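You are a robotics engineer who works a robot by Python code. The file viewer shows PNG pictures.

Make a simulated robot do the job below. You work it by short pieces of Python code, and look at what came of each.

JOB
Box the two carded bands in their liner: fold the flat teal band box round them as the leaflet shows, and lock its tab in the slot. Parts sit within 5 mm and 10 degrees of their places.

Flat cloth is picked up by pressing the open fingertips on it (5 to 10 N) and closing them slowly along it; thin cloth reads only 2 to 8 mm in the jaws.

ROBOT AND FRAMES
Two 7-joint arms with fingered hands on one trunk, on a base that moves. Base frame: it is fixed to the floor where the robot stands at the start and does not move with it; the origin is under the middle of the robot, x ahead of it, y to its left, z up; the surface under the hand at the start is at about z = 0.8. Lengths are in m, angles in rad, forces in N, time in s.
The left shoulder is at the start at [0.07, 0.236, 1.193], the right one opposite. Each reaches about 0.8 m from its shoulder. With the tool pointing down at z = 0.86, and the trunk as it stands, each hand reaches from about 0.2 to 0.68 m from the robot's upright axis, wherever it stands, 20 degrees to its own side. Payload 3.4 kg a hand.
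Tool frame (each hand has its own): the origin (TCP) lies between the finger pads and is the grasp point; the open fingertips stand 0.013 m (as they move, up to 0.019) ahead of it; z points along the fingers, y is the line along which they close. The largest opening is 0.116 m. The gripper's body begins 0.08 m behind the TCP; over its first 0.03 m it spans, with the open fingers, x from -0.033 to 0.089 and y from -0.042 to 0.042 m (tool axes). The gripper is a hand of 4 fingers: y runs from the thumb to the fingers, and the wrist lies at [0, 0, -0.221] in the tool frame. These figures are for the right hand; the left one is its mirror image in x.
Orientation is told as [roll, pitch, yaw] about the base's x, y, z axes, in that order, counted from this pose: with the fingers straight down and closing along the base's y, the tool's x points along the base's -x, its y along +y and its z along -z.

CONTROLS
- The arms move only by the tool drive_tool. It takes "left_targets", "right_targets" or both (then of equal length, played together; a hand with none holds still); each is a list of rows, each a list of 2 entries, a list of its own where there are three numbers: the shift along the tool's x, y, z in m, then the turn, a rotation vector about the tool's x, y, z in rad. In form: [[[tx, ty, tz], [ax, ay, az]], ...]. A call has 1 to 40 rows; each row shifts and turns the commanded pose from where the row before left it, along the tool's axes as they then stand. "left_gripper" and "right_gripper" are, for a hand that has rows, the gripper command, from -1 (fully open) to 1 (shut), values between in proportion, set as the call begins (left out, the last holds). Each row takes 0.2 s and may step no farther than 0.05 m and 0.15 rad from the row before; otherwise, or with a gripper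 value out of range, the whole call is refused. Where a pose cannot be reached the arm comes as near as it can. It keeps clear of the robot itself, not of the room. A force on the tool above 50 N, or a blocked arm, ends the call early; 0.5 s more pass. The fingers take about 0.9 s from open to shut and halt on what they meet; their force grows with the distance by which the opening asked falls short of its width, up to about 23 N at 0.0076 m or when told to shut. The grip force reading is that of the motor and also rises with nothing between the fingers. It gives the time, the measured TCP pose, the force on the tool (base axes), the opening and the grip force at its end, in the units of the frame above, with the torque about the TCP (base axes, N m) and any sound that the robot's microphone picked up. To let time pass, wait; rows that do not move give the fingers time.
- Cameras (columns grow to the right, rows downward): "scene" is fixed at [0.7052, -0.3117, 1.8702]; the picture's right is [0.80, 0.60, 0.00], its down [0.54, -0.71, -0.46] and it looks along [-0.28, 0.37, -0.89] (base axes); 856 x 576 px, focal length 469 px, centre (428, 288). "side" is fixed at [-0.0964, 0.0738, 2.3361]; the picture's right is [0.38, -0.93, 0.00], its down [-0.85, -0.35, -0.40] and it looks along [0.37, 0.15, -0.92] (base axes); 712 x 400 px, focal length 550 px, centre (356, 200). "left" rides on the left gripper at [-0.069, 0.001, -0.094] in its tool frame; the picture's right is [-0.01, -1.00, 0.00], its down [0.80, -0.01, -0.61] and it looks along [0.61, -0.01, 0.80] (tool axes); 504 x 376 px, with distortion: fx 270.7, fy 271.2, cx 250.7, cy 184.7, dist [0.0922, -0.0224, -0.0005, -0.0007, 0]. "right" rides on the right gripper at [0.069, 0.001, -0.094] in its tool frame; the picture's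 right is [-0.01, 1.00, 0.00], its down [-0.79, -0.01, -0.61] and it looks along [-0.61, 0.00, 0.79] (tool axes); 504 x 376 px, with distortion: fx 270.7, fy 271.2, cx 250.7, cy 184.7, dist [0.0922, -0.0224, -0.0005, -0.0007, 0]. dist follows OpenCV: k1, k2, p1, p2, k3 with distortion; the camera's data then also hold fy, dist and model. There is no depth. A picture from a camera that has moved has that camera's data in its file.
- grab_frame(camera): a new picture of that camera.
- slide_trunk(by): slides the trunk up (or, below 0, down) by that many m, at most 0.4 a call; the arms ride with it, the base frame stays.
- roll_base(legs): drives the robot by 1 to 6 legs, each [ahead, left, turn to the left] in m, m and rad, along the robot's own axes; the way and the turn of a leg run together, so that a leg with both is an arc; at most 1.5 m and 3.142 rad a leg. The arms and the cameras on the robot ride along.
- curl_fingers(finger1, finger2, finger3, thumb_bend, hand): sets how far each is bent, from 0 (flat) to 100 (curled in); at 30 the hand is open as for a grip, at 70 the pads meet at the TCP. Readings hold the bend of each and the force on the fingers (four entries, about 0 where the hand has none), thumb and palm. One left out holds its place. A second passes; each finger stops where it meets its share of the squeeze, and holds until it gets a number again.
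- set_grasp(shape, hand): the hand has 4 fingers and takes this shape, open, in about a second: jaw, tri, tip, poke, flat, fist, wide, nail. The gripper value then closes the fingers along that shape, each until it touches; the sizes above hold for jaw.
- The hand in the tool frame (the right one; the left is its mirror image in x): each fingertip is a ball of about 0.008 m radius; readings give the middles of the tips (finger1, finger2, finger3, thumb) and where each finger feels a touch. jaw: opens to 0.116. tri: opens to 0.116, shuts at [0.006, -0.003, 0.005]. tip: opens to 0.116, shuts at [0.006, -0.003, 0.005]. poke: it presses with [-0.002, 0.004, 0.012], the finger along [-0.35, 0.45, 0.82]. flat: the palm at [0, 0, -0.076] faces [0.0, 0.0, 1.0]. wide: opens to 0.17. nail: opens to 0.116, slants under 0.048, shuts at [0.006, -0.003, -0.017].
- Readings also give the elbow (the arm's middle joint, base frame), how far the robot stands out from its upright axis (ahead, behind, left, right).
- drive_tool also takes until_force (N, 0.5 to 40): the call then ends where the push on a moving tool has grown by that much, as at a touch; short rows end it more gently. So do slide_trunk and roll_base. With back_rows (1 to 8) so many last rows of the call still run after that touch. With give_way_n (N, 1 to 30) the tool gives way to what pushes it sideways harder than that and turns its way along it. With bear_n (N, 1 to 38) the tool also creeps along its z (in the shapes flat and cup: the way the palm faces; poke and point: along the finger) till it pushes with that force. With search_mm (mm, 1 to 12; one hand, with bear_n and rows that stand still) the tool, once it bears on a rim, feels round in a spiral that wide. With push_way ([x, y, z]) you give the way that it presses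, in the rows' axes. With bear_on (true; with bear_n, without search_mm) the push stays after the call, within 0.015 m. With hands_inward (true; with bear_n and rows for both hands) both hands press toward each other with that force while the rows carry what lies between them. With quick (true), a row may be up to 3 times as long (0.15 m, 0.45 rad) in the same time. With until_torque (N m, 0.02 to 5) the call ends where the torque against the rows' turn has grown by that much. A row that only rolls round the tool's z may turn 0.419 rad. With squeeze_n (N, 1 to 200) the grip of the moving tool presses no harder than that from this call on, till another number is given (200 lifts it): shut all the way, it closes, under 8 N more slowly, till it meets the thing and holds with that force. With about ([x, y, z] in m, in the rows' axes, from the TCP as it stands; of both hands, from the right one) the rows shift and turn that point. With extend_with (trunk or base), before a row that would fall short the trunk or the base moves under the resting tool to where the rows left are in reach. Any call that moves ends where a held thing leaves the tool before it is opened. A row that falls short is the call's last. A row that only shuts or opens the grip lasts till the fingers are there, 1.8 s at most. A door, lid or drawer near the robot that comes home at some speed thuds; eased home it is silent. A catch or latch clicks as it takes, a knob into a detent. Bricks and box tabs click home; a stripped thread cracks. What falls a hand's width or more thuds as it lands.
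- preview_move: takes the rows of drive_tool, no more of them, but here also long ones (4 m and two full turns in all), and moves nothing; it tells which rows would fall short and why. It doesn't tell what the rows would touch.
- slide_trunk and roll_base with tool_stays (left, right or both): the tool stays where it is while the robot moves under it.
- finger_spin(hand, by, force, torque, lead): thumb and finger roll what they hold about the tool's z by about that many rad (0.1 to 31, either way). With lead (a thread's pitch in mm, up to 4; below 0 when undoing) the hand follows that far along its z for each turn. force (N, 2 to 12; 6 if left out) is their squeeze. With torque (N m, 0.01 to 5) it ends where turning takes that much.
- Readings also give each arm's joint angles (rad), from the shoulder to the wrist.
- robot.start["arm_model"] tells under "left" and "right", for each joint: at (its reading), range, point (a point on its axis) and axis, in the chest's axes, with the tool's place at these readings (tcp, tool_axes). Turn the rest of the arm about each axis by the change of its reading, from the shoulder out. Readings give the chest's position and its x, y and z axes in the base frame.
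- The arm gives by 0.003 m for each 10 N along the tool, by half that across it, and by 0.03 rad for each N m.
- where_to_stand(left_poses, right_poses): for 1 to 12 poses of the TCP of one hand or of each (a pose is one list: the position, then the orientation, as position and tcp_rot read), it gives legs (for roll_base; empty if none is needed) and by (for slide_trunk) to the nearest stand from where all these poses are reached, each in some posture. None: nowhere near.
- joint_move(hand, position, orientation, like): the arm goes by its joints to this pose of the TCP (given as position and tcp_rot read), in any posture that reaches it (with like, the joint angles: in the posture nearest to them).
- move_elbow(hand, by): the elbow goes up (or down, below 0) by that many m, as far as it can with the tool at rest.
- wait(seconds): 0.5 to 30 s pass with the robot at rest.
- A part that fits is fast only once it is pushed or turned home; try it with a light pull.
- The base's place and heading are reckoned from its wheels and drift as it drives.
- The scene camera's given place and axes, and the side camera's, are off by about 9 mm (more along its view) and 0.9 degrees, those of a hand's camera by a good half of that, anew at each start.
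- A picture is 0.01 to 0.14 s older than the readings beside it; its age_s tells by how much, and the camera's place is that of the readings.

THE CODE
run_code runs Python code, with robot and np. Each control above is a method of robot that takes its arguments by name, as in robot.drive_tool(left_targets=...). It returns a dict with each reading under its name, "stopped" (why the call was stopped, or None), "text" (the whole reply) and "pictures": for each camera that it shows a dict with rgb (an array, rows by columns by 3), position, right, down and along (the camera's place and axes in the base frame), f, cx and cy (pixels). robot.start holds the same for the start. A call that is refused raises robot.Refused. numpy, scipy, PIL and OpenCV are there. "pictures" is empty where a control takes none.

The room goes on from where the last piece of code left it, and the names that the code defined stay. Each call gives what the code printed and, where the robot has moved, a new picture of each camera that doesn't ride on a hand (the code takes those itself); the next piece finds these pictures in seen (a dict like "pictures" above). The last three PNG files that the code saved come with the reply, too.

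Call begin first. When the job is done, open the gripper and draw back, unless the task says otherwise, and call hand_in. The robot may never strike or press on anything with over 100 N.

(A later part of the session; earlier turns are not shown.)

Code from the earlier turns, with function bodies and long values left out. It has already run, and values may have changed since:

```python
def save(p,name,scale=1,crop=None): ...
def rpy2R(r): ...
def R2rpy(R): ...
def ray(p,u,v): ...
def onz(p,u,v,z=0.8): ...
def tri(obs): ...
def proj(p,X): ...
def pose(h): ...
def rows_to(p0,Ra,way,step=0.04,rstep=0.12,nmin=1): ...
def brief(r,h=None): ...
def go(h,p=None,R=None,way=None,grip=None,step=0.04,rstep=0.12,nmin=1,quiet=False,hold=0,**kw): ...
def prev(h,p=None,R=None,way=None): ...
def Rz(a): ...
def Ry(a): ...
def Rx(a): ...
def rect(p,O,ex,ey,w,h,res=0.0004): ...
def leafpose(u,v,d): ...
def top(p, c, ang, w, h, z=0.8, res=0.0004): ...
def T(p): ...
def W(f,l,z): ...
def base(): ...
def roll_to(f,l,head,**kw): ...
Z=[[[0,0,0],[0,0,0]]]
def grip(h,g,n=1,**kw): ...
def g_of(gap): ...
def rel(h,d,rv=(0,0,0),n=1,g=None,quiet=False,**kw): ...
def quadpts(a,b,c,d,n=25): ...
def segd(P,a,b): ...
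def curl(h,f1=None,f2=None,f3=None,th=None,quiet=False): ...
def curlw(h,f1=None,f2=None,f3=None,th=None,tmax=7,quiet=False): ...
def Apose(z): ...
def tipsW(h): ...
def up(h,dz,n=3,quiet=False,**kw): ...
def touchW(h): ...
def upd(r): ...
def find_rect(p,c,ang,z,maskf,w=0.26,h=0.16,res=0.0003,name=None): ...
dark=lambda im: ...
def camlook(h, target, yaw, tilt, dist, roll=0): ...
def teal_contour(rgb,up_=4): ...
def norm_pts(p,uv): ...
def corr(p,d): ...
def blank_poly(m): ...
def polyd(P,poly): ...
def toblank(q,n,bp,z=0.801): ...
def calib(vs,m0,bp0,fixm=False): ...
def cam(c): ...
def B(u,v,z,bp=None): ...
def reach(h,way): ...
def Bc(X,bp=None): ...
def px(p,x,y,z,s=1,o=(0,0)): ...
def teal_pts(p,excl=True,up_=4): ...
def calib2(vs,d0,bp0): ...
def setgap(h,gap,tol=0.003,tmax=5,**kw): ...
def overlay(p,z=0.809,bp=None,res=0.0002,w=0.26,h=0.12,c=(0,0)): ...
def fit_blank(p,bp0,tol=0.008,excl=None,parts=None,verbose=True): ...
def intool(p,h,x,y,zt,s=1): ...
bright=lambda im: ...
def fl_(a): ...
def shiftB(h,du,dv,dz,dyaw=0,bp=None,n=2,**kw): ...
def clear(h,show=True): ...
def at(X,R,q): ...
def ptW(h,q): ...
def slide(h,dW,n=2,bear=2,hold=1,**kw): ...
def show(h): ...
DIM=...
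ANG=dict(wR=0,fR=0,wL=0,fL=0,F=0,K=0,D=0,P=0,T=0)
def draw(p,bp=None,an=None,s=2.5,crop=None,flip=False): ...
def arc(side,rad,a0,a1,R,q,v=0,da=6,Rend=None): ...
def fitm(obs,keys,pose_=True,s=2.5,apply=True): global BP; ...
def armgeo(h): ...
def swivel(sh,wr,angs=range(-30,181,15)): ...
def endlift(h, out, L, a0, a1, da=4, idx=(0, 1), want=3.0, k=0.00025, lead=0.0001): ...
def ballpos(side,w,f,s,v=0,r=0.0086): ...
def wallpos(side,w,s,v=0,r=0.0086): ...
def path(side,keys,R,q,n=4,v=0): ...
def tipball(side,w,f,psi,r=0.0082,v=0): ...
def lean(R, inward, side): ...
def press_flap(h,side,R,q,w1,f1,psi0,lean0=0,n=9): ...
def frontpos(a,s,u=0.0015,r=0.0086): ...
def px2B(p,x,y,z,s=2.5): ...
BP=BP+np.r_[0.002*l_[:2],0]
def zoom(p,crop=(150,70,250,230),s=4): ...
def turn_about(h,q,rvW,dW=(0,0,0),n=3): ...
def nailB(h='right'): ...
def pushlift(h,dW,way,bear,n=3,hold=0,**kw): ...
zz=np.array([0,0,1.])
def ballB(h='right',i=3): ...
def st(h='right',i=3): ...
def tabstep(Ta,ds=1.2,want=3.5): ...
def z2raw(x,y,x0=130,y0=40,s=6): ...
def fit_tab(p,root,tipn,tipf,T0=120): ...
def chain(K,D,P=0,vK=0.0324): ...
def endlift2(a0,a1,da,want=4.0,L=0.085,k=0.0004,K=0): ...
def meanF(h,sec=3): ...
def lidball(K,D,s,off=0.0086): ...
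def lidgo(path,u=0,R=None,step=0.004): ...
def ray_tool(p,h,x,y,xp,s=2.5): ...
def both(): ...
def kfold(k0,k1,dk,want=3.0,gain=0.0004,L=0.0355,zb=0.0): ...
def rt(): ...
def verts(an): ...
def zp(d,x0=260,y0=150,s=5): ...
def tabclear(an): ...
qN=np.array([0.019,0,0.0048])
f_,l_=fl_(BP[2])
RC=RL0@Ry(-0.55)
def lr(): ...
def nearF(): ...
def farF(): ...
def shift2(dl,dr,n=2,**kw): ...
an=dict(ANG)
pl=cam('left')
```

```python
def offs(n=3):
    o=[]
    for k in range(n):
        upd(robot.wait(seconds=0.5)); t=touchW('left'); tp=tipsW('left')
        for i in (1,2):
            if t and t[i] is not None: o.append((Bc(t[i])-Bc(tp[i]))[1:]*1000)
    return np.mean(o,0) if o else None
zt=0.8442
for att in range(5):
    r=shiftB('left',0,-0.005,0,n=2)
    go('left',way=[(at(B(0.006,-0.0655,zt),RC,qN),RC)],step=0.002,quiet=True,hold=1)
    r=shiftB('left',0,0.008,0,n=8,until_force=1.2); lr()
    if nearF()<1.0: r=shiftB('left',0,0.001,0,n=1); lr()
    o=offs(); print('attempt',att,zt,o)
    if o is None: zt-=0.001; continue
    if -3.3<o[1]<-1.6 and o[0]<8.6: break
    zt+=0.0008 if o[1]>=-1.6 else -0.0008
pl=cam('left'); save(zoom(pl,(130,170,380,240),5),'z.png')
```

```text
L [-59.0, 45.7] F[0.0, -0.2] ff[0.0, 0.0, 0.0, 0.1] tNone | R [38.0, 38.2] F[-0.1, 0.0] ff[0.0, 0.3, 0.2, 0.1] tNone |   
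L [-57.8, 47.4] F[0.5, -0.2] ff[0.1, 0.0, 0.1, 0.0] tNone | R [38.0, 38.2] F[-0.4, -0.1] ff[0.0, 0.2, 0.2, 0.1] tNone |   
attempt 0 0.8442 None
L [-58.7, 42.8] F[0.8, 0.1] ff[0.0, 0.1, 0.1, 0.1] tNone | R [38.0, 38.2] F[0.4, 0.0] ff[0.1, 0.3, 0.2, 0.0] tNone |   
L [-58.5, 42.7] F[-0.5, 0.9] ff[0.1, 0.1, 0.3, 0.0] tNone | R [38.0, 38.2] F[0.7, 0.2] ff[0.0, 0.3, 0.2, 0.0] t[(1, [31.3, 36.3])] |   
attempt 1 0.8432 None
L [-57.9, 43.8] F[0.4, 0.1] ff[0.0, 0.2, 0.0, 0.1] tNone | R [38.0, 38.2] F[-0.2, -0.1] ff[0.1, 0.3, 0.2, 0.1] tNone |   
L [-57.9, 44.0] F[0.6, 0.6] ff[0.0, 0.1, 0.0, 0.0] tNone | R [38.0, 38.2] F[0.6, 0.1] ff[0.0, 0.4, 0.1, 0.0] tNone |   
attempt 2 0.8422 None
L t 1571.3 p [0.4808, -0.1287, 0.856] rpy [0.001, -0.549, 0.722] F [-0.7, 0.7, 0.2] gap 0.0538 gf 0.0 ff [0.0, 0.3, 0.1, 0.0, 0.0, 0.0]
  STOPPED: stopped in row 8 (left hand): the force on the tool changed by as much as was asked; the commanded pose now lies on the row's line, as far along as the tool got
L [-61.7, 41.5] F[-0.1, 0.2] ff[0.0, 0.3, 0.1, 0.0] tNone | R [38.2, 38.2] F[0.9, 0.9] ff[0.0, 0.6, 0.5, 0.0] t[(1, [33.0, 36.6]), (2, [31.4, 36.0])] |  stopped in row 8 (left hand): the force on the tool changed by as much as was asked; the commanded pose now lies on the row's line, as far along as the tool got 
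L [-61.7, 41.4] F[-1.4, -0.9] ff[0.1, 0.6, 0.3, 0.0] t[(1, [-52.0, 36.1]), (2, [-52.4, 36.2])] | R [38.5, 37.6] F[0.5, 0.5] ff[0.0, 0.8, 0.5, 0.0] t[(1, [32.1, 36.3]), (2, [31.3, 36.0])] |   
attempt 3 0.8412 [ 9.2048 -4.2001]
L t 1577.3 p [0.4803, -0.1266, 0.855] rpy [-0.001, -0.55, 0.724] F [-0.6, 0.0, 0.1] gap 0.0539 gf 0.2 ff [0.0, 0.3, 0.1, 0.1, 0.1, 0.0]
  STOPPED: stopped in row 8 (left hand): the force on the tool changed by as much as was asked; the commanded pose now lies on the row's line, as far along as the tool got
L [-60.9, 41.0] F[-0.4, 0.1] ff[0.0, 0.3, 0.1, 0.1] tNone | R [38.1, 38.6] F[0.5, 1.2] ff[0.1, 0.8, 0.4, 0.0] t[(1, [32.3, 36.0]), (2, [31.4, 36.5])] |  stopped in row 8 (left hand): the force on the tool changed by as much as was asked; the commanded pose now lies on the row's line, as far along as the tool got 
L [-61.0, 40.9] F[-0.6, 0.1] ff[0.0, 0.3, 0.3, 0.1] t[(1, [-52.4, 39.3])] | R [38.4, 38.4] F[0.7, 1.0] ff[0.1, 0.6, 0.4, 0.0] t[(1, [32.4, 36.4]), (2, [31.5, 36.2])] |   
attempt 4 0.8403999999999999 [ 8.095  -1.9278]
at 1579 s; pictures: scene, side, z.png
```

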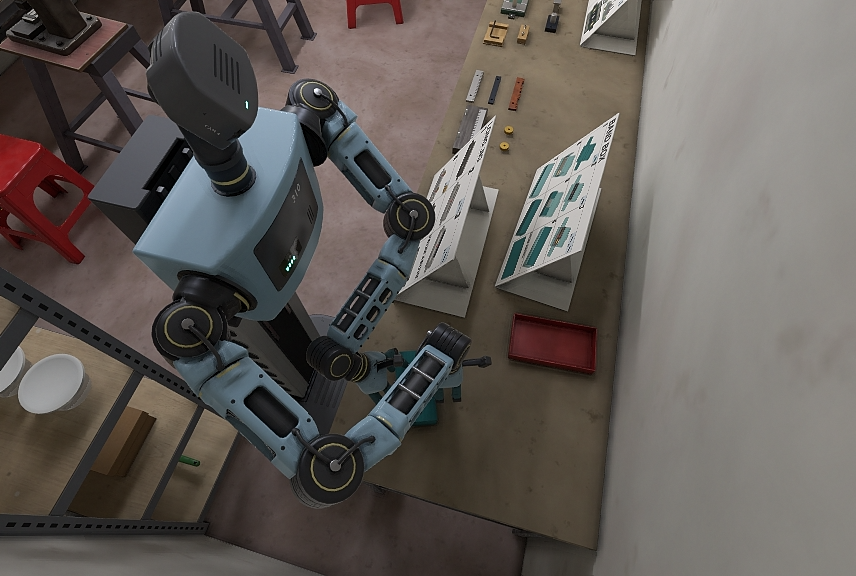

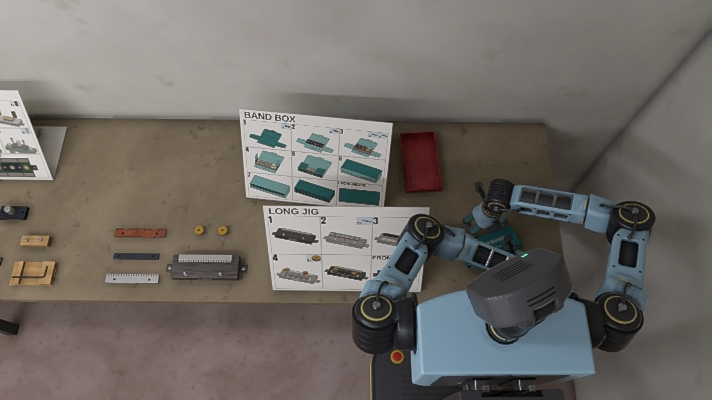

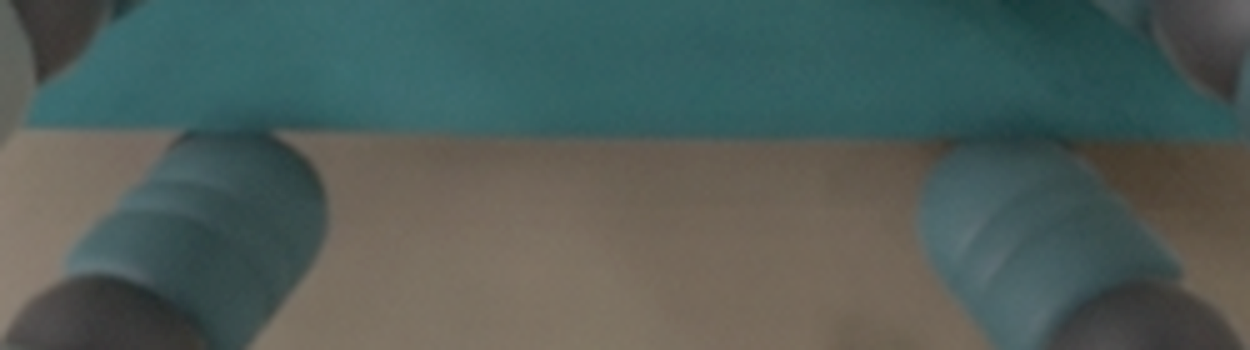

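```python
def step2(dv,dz,rv=0.0383,hold=2):
    tp=Bc(tipsW('right'))[[1,2]].mean(0); dr=float(np.clip((rv-tp[1])*1000*0.6,-0.8,0.6))
    a={}
    for h,d in (('left',(dv,dz)),('right',(dr,0))):
        p,R=pose(h); w=(d[0]*f_+d[1]*zz)*1e-3; a[h+'_targets']=[[list(map(float,R.T@w/2)),[0,0,0]]]*2+Z*hold
    r=upd(robot.drive_tool(**a)); F=np.array(r.get('left_mean force',r['left_contact_force'])); print('mF',np.round([F@f_,F[2]],1),end=' '); lr(); return r
for d in [(1.2,0),(1.2,-1.0),(0.8,-1.5),(0.5,-1.5),(0.5,-1.5),(0.5,-1.2)]:
    r=step2(*d)
    if nearF()<0.5 or nearF()>9: break
pl=cam('left'); save(zoom(pl,(130,170,380,240),5),'z.png')
```

```text
mF [-2.9  0.1] L [-59.9, 41.7] F[-2.8, -0.4] ff[0.0, 1.2, 1.5, 0.0] t[(1, [-52.0, 39.9]), (2, [-52.0, 40.4])] | R [38.9, 38.2] F[3.2, 0.5] ff[0.1, 1.3, 1.3, 0.1] t[(1, [33.0, 35.0]), (2, [33.0, 36.0])] |   
mF [-4.   0.4] L [-59.5, 41.1] F[-3.0, -0.5] ff[0.1, 2.0, 1.8, 0.1] t[(1, [-52.3, 40.1]), (2, [-51.1, 38.6])] | R [39.7, 38.3] F[4.9, 0.8] ff[0.1, 2.2, 2.1, 0.1] t[(1, [33.7, 35.3]), (2, [33.5, 37.0])] |   
mF [-5.6  0.4] L [-59.7, 40.3] F[-5.4, 0.1] ff[0.0, 2.7, 3.2, 0.0] t[(1, [-52.0, 40.2]), (2, [-51.6, 39.1])] | R [39.5, 39.3] F[6.7, 0.5] ff[0.0, 3.6, 2.3, 0.1] t[(1, [34.3, 36.2]), (2, [33.6, 34.9])] |   
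mF [-6.6 -0.1] L [-57.9, 38.5] F[-6.1, 0.0] ff[0.0, 2.6, 3.4, 0.1] t[(1, [-50.4, 37.8]), (2, [-50.7, 38.3])] | R [39.2, 39.2] F[6.0, 1.1] ff[0.0, 2.4, 4.1, 0.0] t[(1, [34.1, 36.3]), (2, [33.9, 35.3])] |   
mF [-7.5  0.3] L [-57.2, 37.8] F[-8.0, 0.4] ff[0.0, 3.5, 4.1, 0.0] t[(1, [-49.1, 36.9]), (2, [-50.6, 36.5])] | R [38.8, 40.8] F[7.7, 3.9] ff[0.0, 4.3, 4.4, 0.1] t[(1, [34.5, 37.0]), (2, [34.3, 37.7])] |   
mF [-8.9  0.2] L [-57.7, 34.7] F[-8.6, 0.1] ff[0.0, 4.1, 4.7, 0.0] t[(1, [-49.4, 34.1]), (2, [-51.3, 34.1])] | R [38.4, 41.5] F[10.6, 2.5] ff[0.0, 6.5, 4.0, 0.0] t[(1, [34.1, 37.5]), (2, [34.3, 36.8])] |
at 1585 s; pictures: scene, side, z.png
```

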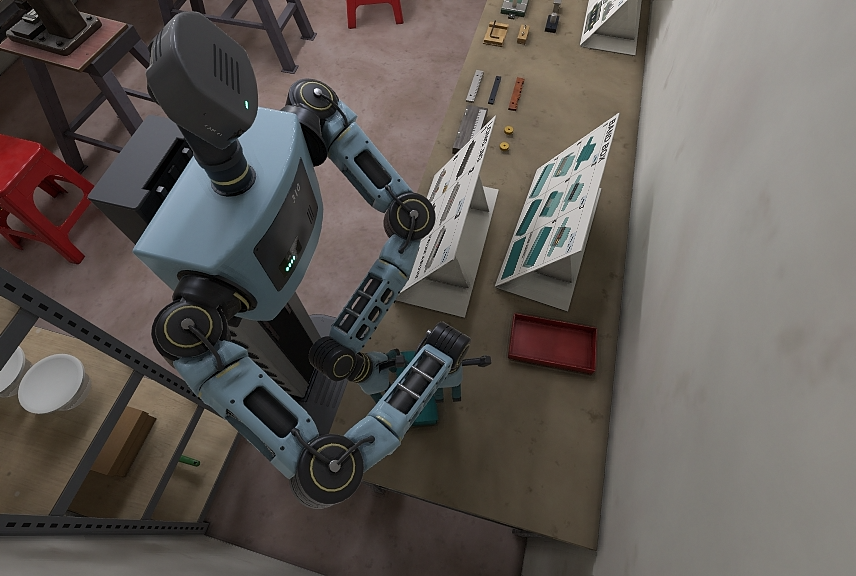

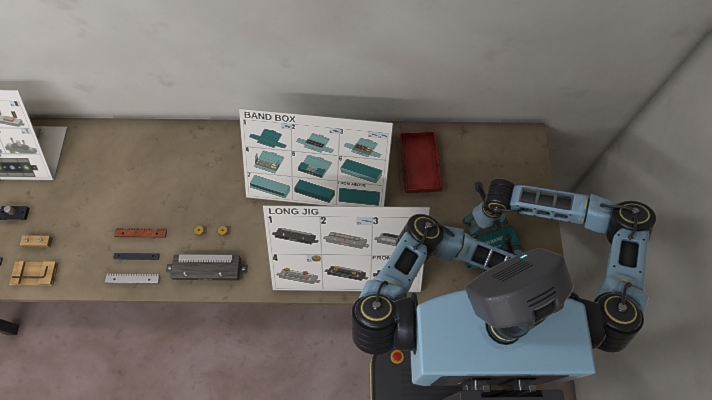

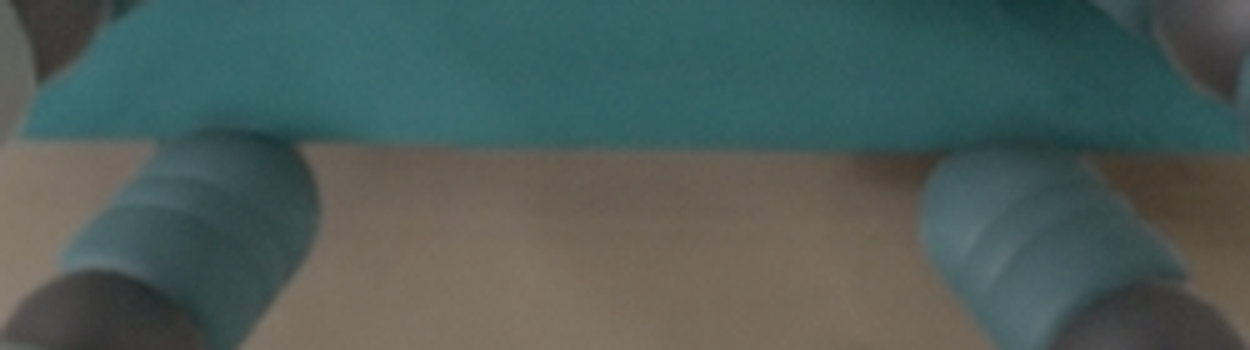

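```python
r=shift2((-0.6,0),(0.5,-1.8)); lr()
for d in [(0,-1.3),(0,-1.2),(0,-1.0)]:
    r=step2(*d,rv=0.0392)
    if nearF()<0.5 or nearF()>12: break
meanF('left',1.5)
pl=cam('left'); save(zoom(pl,(130,170,380,240),5),'z.png'); an=dict(ANG); an.update(K=89,D=91,P=14); save(draw(pl,an=an),'l.png')
```

```text
L [-57.6, 34.7] F[-7.4, 0.0] ff[0.0, 3.5, 4.7, 0.0] t[(1, [-50.6, 34.8]), (2, [-50.8, 33.9])] | R [38.5, 40.3] F[8.8, 6.9] ff[0.1, 5.4, 5.5, 0.0] t[(1, [34.4, 37.2]), (2, [34.8, 38.6])] |   
mF [-6.1  0.1] L [-57.6, 34.8] F[-5.5, -0.9] ff[0.0, 2.8, 3.7, 0.1] t[(1, [-50.4, 35.5]), (2, [-49.7, 35.0])] | R [38.3, 40.3] F[6.9, 4.6] ff[0.0, 4.6, 4.5, 0.1] t[(1, [34.7, 36.6]), (2, [35.3, 38.1])] |   
mF [-5.8  1.4] L [-58.4, 34.1] F[-5.4, 1.7] ff[0.0, 2.4, 2.9, 0.0] t[(1, [-50.7, 33.9]), (2, [-51.1, 34.2])] | R [38.8, 40.3] F[6.2, 5.6] ff[0.0, 3.8, 4.5, 0.1] t[(1, [35.2, 36.2]), (2, [34.5, 37.7])] |   
mF [-4.9  1.2] L [-57.9, 33.1] F[-5.2, 0.7] ff[0.0, 2.0, 2.8, 0.0] t[(1, [-50.4, 33.2]), (2, [-50.5, 34.0])] | R [38.7, 40.4] F[5.8, 5.2] ff[0.0, 3.3, 4.8, 0.0] t[(1, [34.5, 36.3]), (2, [34.0, 37.3])] |   
t 1591.2 left [ 0.18 -5.15  1.1 ] [0.0, 2.3, 2.6, 0.0, 0.1, 0.0] right [-0.05  6.    5.93] [0.0, 2.8, 4.7, 0.0, 0.0, 0.0]
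at 1591 s; pictures: scene, side, z.png, l.png
```

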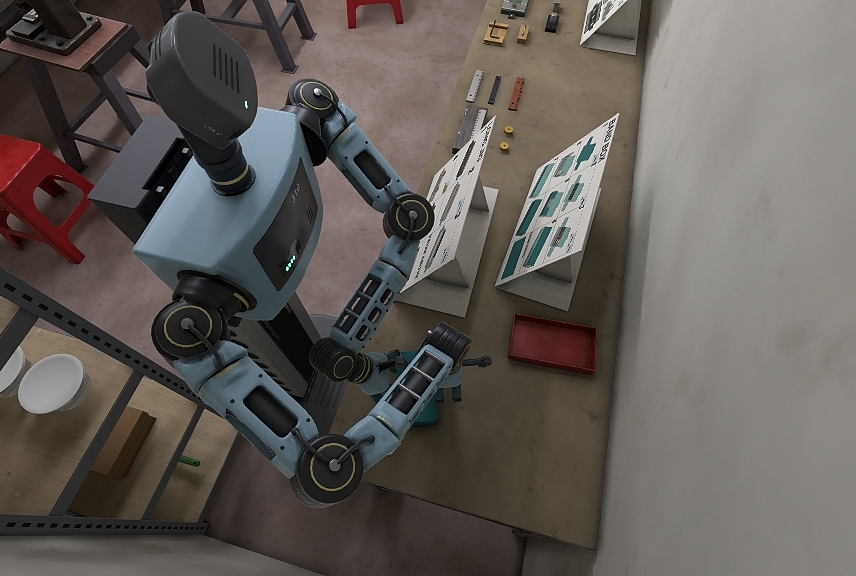

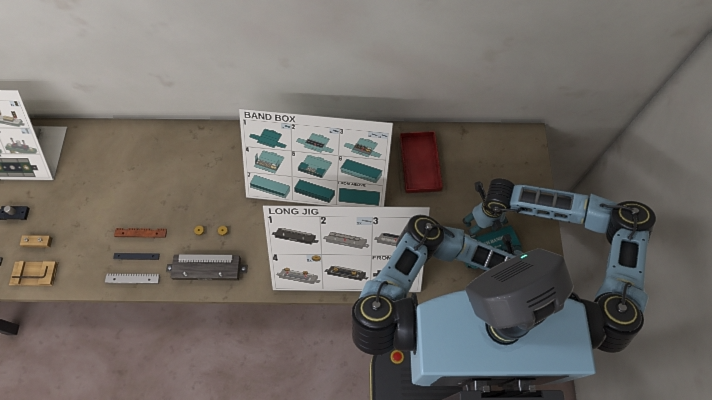

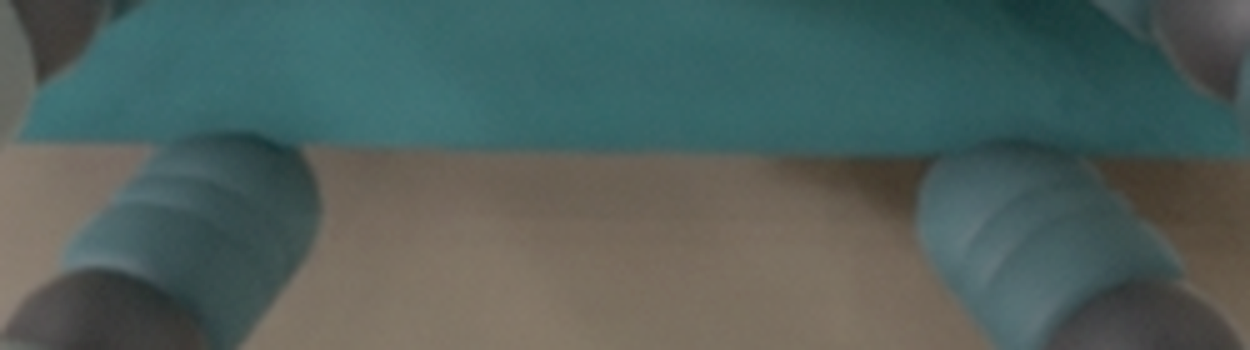

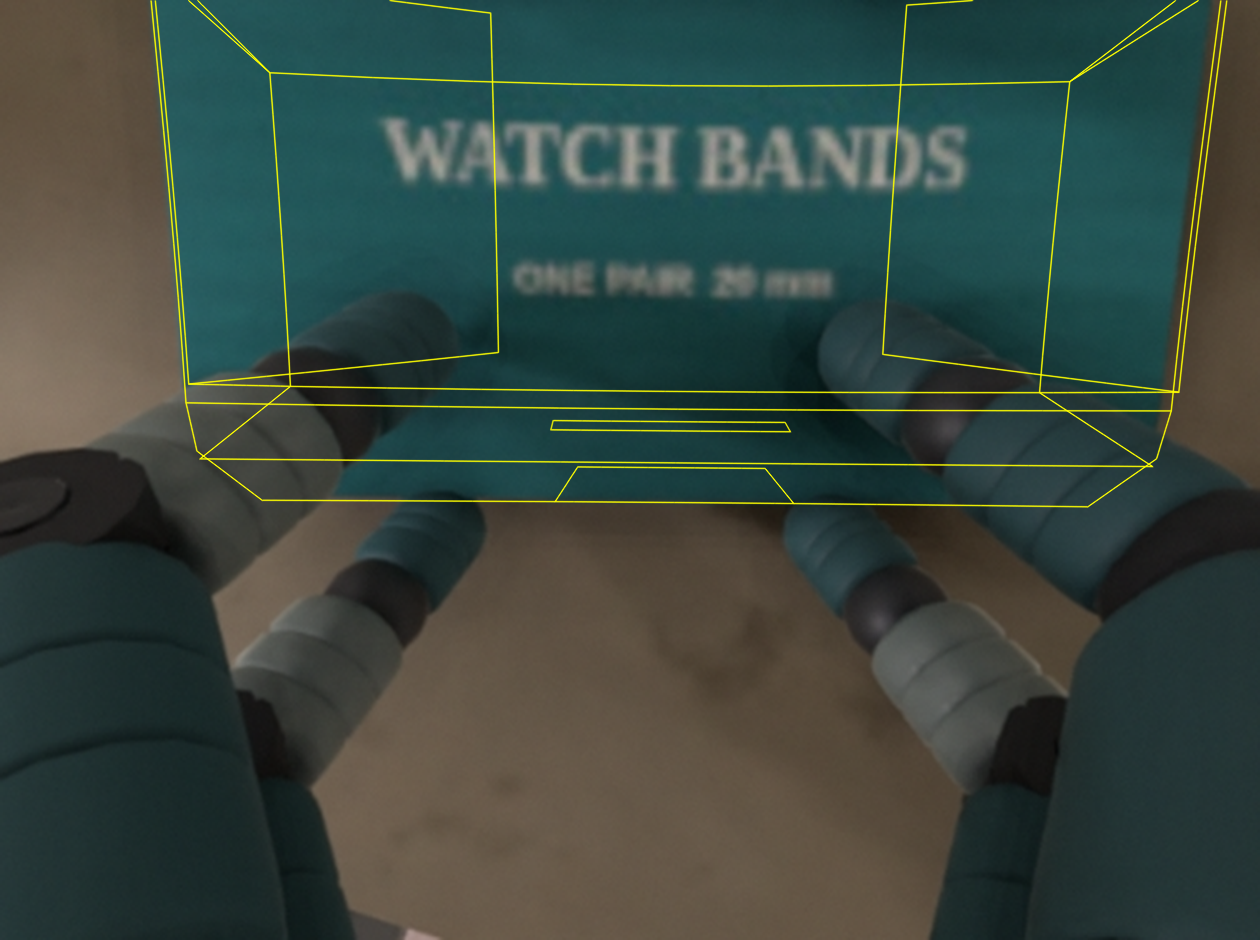

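```python
r=shift2((4.6,-0.9),(-2.2,-0.3),n=2); lr()
pl=cam('left'); save(draw(pl,an=an),'l.png')
```

```text
L [-55.0, 30.9] F[-11.2, -0.3] ff[0.0, 5.4, 5.5, 0.0] t[(1, [-48.7, 32.4]), (2, [-48.0, 32.6])] | R [39.1, 40.6] F[12.4, 4.9] ff[0.0, 7.3, 6.8, 0.0] t[(1, [35.8, 36.2]), (2, [36.2, 36.9])] |
at 1592 s; pictures: scene, side, l.png
```

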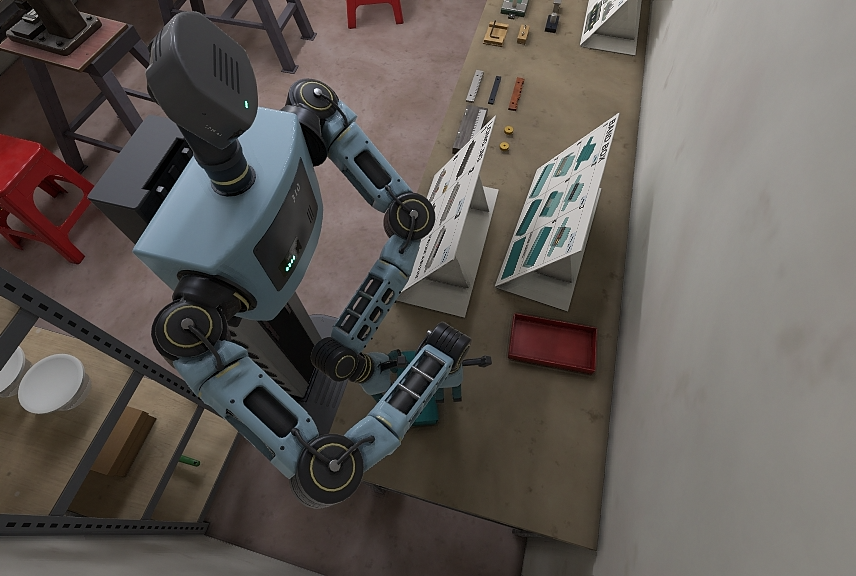

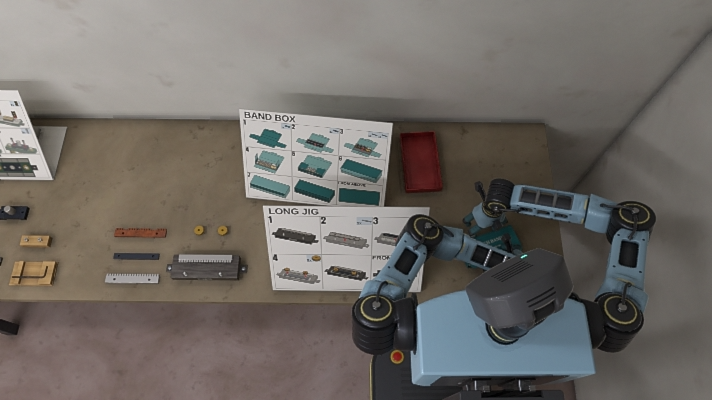

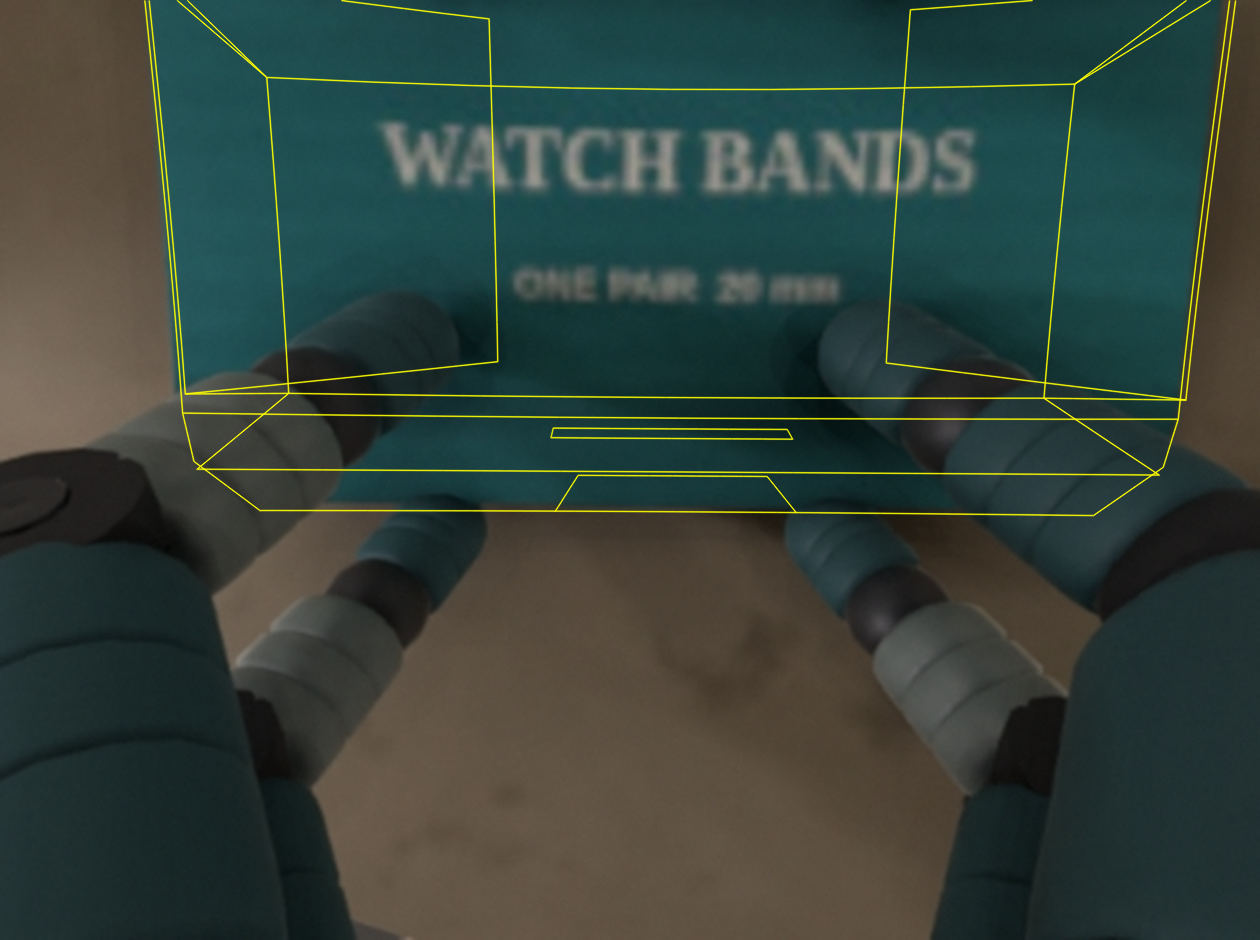

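```python
r=shift2((2.3,-0.3),(-0.5,0),n=1); lr()
pl=cam('left'); an=dict(ANG); an.update(K=89,D=84,P=50); save(draw(pl,an=an),'l.png')
```

```text
L [-51.3, 31.2] F[-8.0, 1.3] ff[1.5, 3.0, 3.4, 0.4] t[(0, [-18.6, 41.4]), (1, [-50.7, 44.7]), (2, [-50.9, 44.3]), (3, [-17.9, 40.9])] | R [37.5, 39.5] F[7.4, 7.3] ff[0.0, 5.6, 5.3, 0.0] t[(1, [33.4, 36.3]), (2, [33.8, 36.7])] |
at 1594 s; pictures: scene, side, l.png
```

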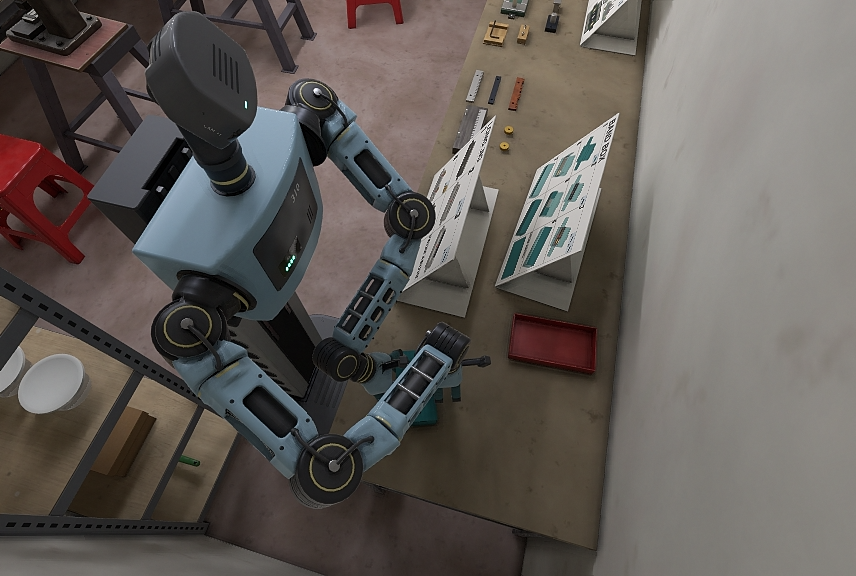

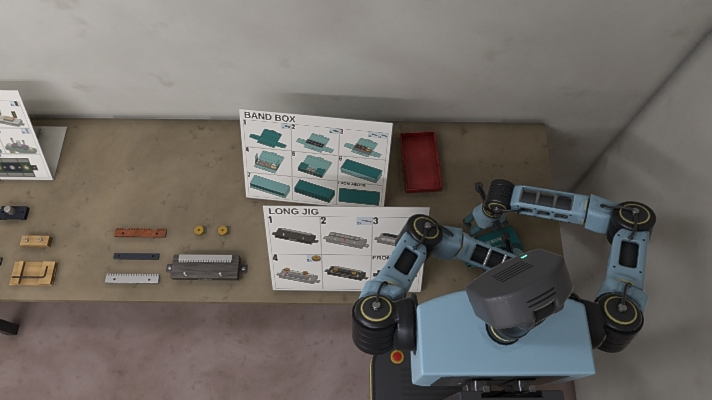

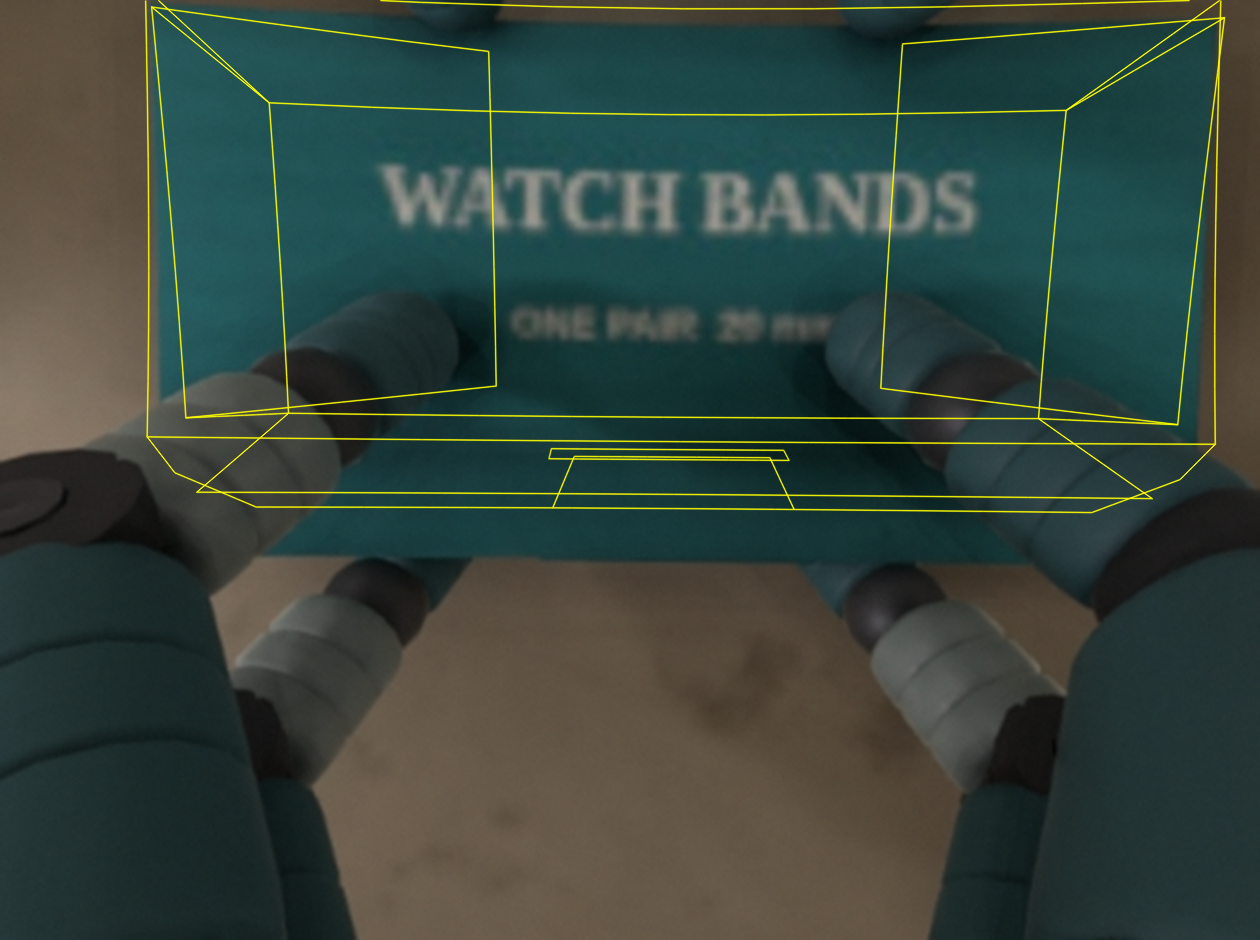

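```python
r=shift2((-8,2),(3.0,0.5),n=3); lr()
r=shift2((-5,12),(0.6,0.2),n=3); lr()
r=setgap('left',0.105); print(r['left_finger_gap'],r['left_fingertips']); lr()
go('left',way=[(at(B(0.002,-0.0585,0.852),RC,qN),RC)],step=0.004,quiet=True,hold=1); lr(); print(Bc(tipsW('left')).round(4)); clear('left')
pl=cam('left'); an=dict(ANG); an.update(K=90,D=87,P=0); save(draw(pl,an=an),'l.png')
```

```text
L [-57.7, 32.8] F[-0.6, 0.0] ff[0.0, 0.0, 0.0, 0.3] tNone | R [36.5, 37.2] F[0.2, 0.2] ff[0.0, 0.3, 0.2, 0.1] tNone |   
L [-61.5, 43.8] F[1.0, 0.3] ff[0.0, 0.0, 0.1, 0.0] tNone | R [38.9, 38.6] F[0.5, 0.4] ff[0.0, 0.2, 0.3, 0.0] tNone |   
0.1045 [[-0.0194, 0.0602, 0.0048], [0.0193, 0.06, 0.0054], [0.0196, -0.06, 0.0052], [-0.0176, -0.0604, 0.005]]
L [-61.6, 43.4] F[-0.2, -0.3] ff[0.0, 0.1, 0.1, 0.1] tNone | R [38.9, 38.5] F[0.5, 0.3] ff[0.0, 0.2, 0.2, 0.0] tNone |   
L [-59.7, 51.6] F[0.2, -0.6] ff[0.1, 0.1, 0.2, 0.0] tNone | R [38.9, 38.1] F[0.7, 0.9] ff[0.1, 0.5, 0.5, 0.0] t[(1, [31.6, 36.0]), (2, [31.9, 36.3])] |   
[[ 0.062  -0.0269  0.8724]
 [ 0.0618 -0.0595  0.8516]
 [-0.0582 -0.0599  0.8516]
 [-0.0595 -0.0285  0.8723]]
left clear {'jig': (0.046, 'elbow'), 'bb': (0.265, 'elbow'), 'wallR': (0.357, 'wrist'), 'wallB': (0.421, 'f3')} elbow [ 0.364 -0.049  1.127] tcp [ 0.402 -0.302  0.866]
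at 1598 s; pictures: scene, side, l.png
```

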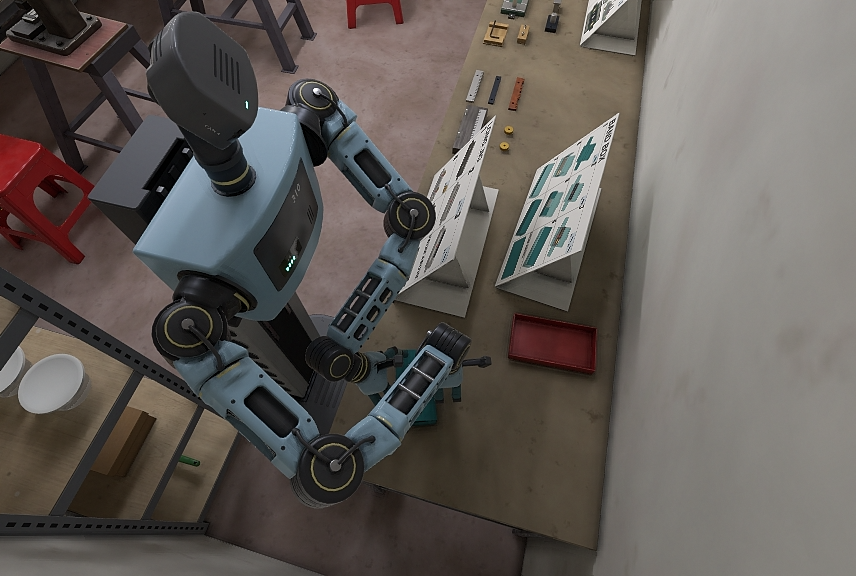

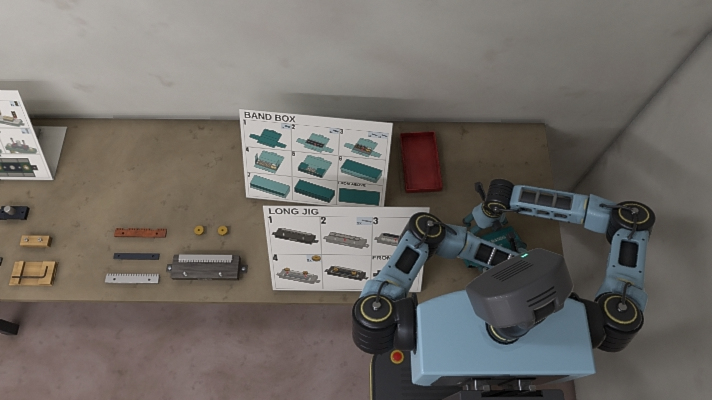

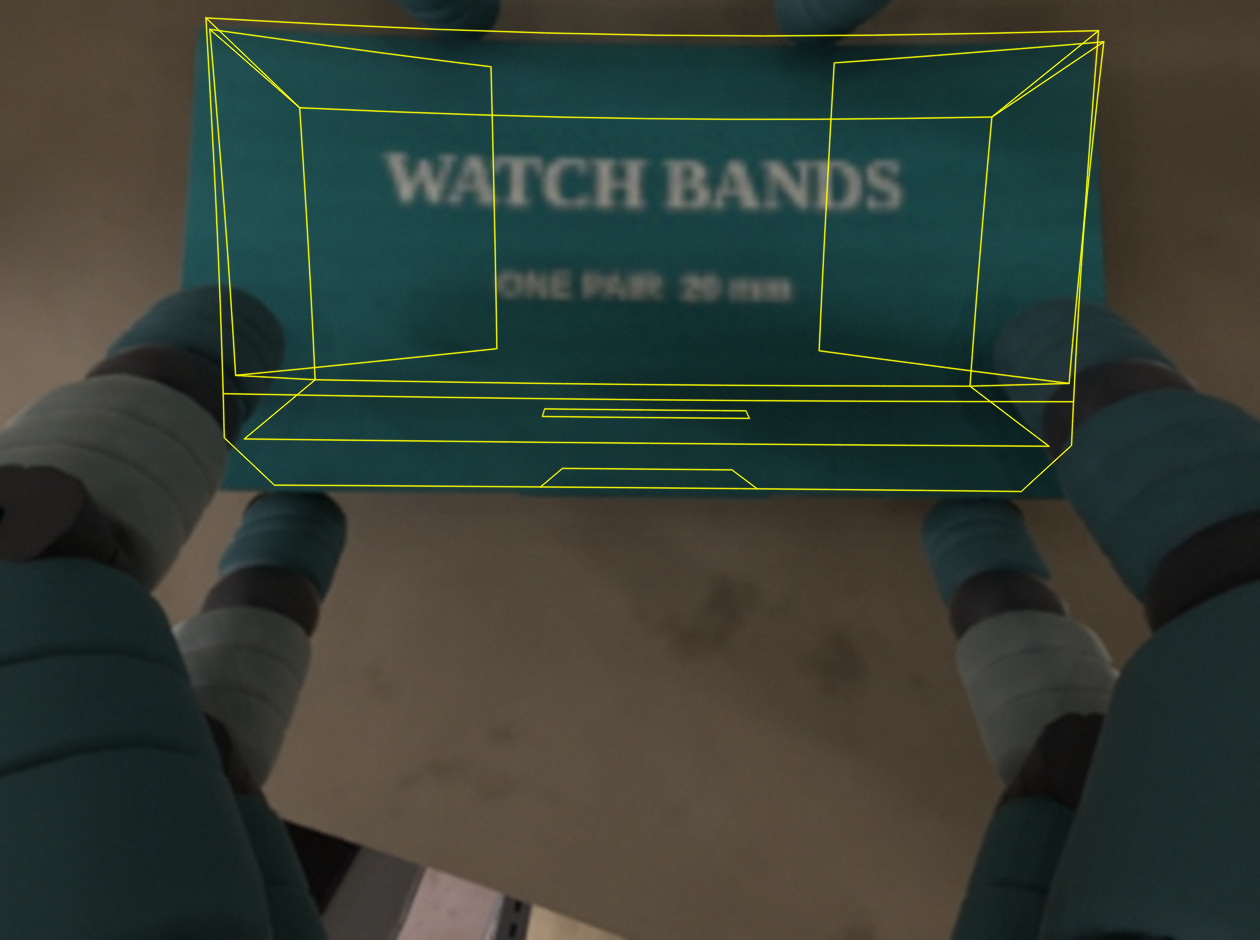

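```python
print(BP, ANG, DIM)
lr()
```

```text
[ 0.5208 -0.1018  0.7237] {'wR': np.float64(85.93957487945329), 'fR': np.float64(86.10623320131872), 'wL': np.float64(89.17230202454645), 'fL': np.float64(86.25901229445645), 'F': np.float64(70.24161682957863), 'K': np.float64(88.54378870592228), 'D': np.float64(82.54608585793395), 'P': 0, 'T': np.float64(108.57435697901835)} {'a': 0.0815, 'b': 0.0324, 'be': 0.0314, 'b2': 0.0254, 'e1': 0.0333, 'e2': 0.052, 'hf': 0.0344, 'hb': 0.0351, 'lid': 0.0675, 'lip': 0.0174, 'tab': 0.01, 'tw': 0.0222}
L [-59.7, 51.6] F[0.2, -0.6] ff[0.1, 0.1, 0.2, 0.0] tNone | R [38.9, 38.1] F[0.7, 0.9] ff[0.1, 0.5, 0.5, 0.0] t[(1, [31.6, 36.0]), (2, [31.9, 36.3])] |
at 1598 s; pictures: none, as the robot has not moved
```

```python
pl=cam('left'); pr=cam('right'); ps=cam('scene')
save(pl,'a.png',2.5); save(pr,'b.png',2.5); save(ps,'c.png',1.5)
print(Bc(tipsW('left'))*1000, Bc(tipsW('right'))*1000); clear('left'); clear('right')
```

```text
[[ 62.0064 -26.8821 872.3671]
 [ 61.7966 -59.5404 851.5949]
 [-58.2035 -59.8644 851.6082]
 [-59.494  -28.457  872.3157]] [[-31.0801  77.2571 839.1312]
 [-30.7043  38.9578 837.93  ]
 [ 34.2978  38.8946 838.27  ]
 [ 35.0175  76.6962 838.0668]]
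left clear {'jig': (0.046, 'elbow'), 'bb': (0.265, 'elbow'), 'wallR': (0.357, 'wrist'), 'wallB': (0.421, 'f3')} elbow [ 0.364 -0.049  1.127] tcp [ 0.402 -0.302  0.866]
right clear {'jig': (0.13, 'wrist'), 'bb': (0.248, 'cam'), 'wallR': (0.161, 'elbow'), 'wallB': (0.277, 'cam')} elbow [ 0.376 -0.531  1.158] tcp [ 0.5   -0.267  0.843]
at 1598 s; pictures: a.png, b.png, c.png
```

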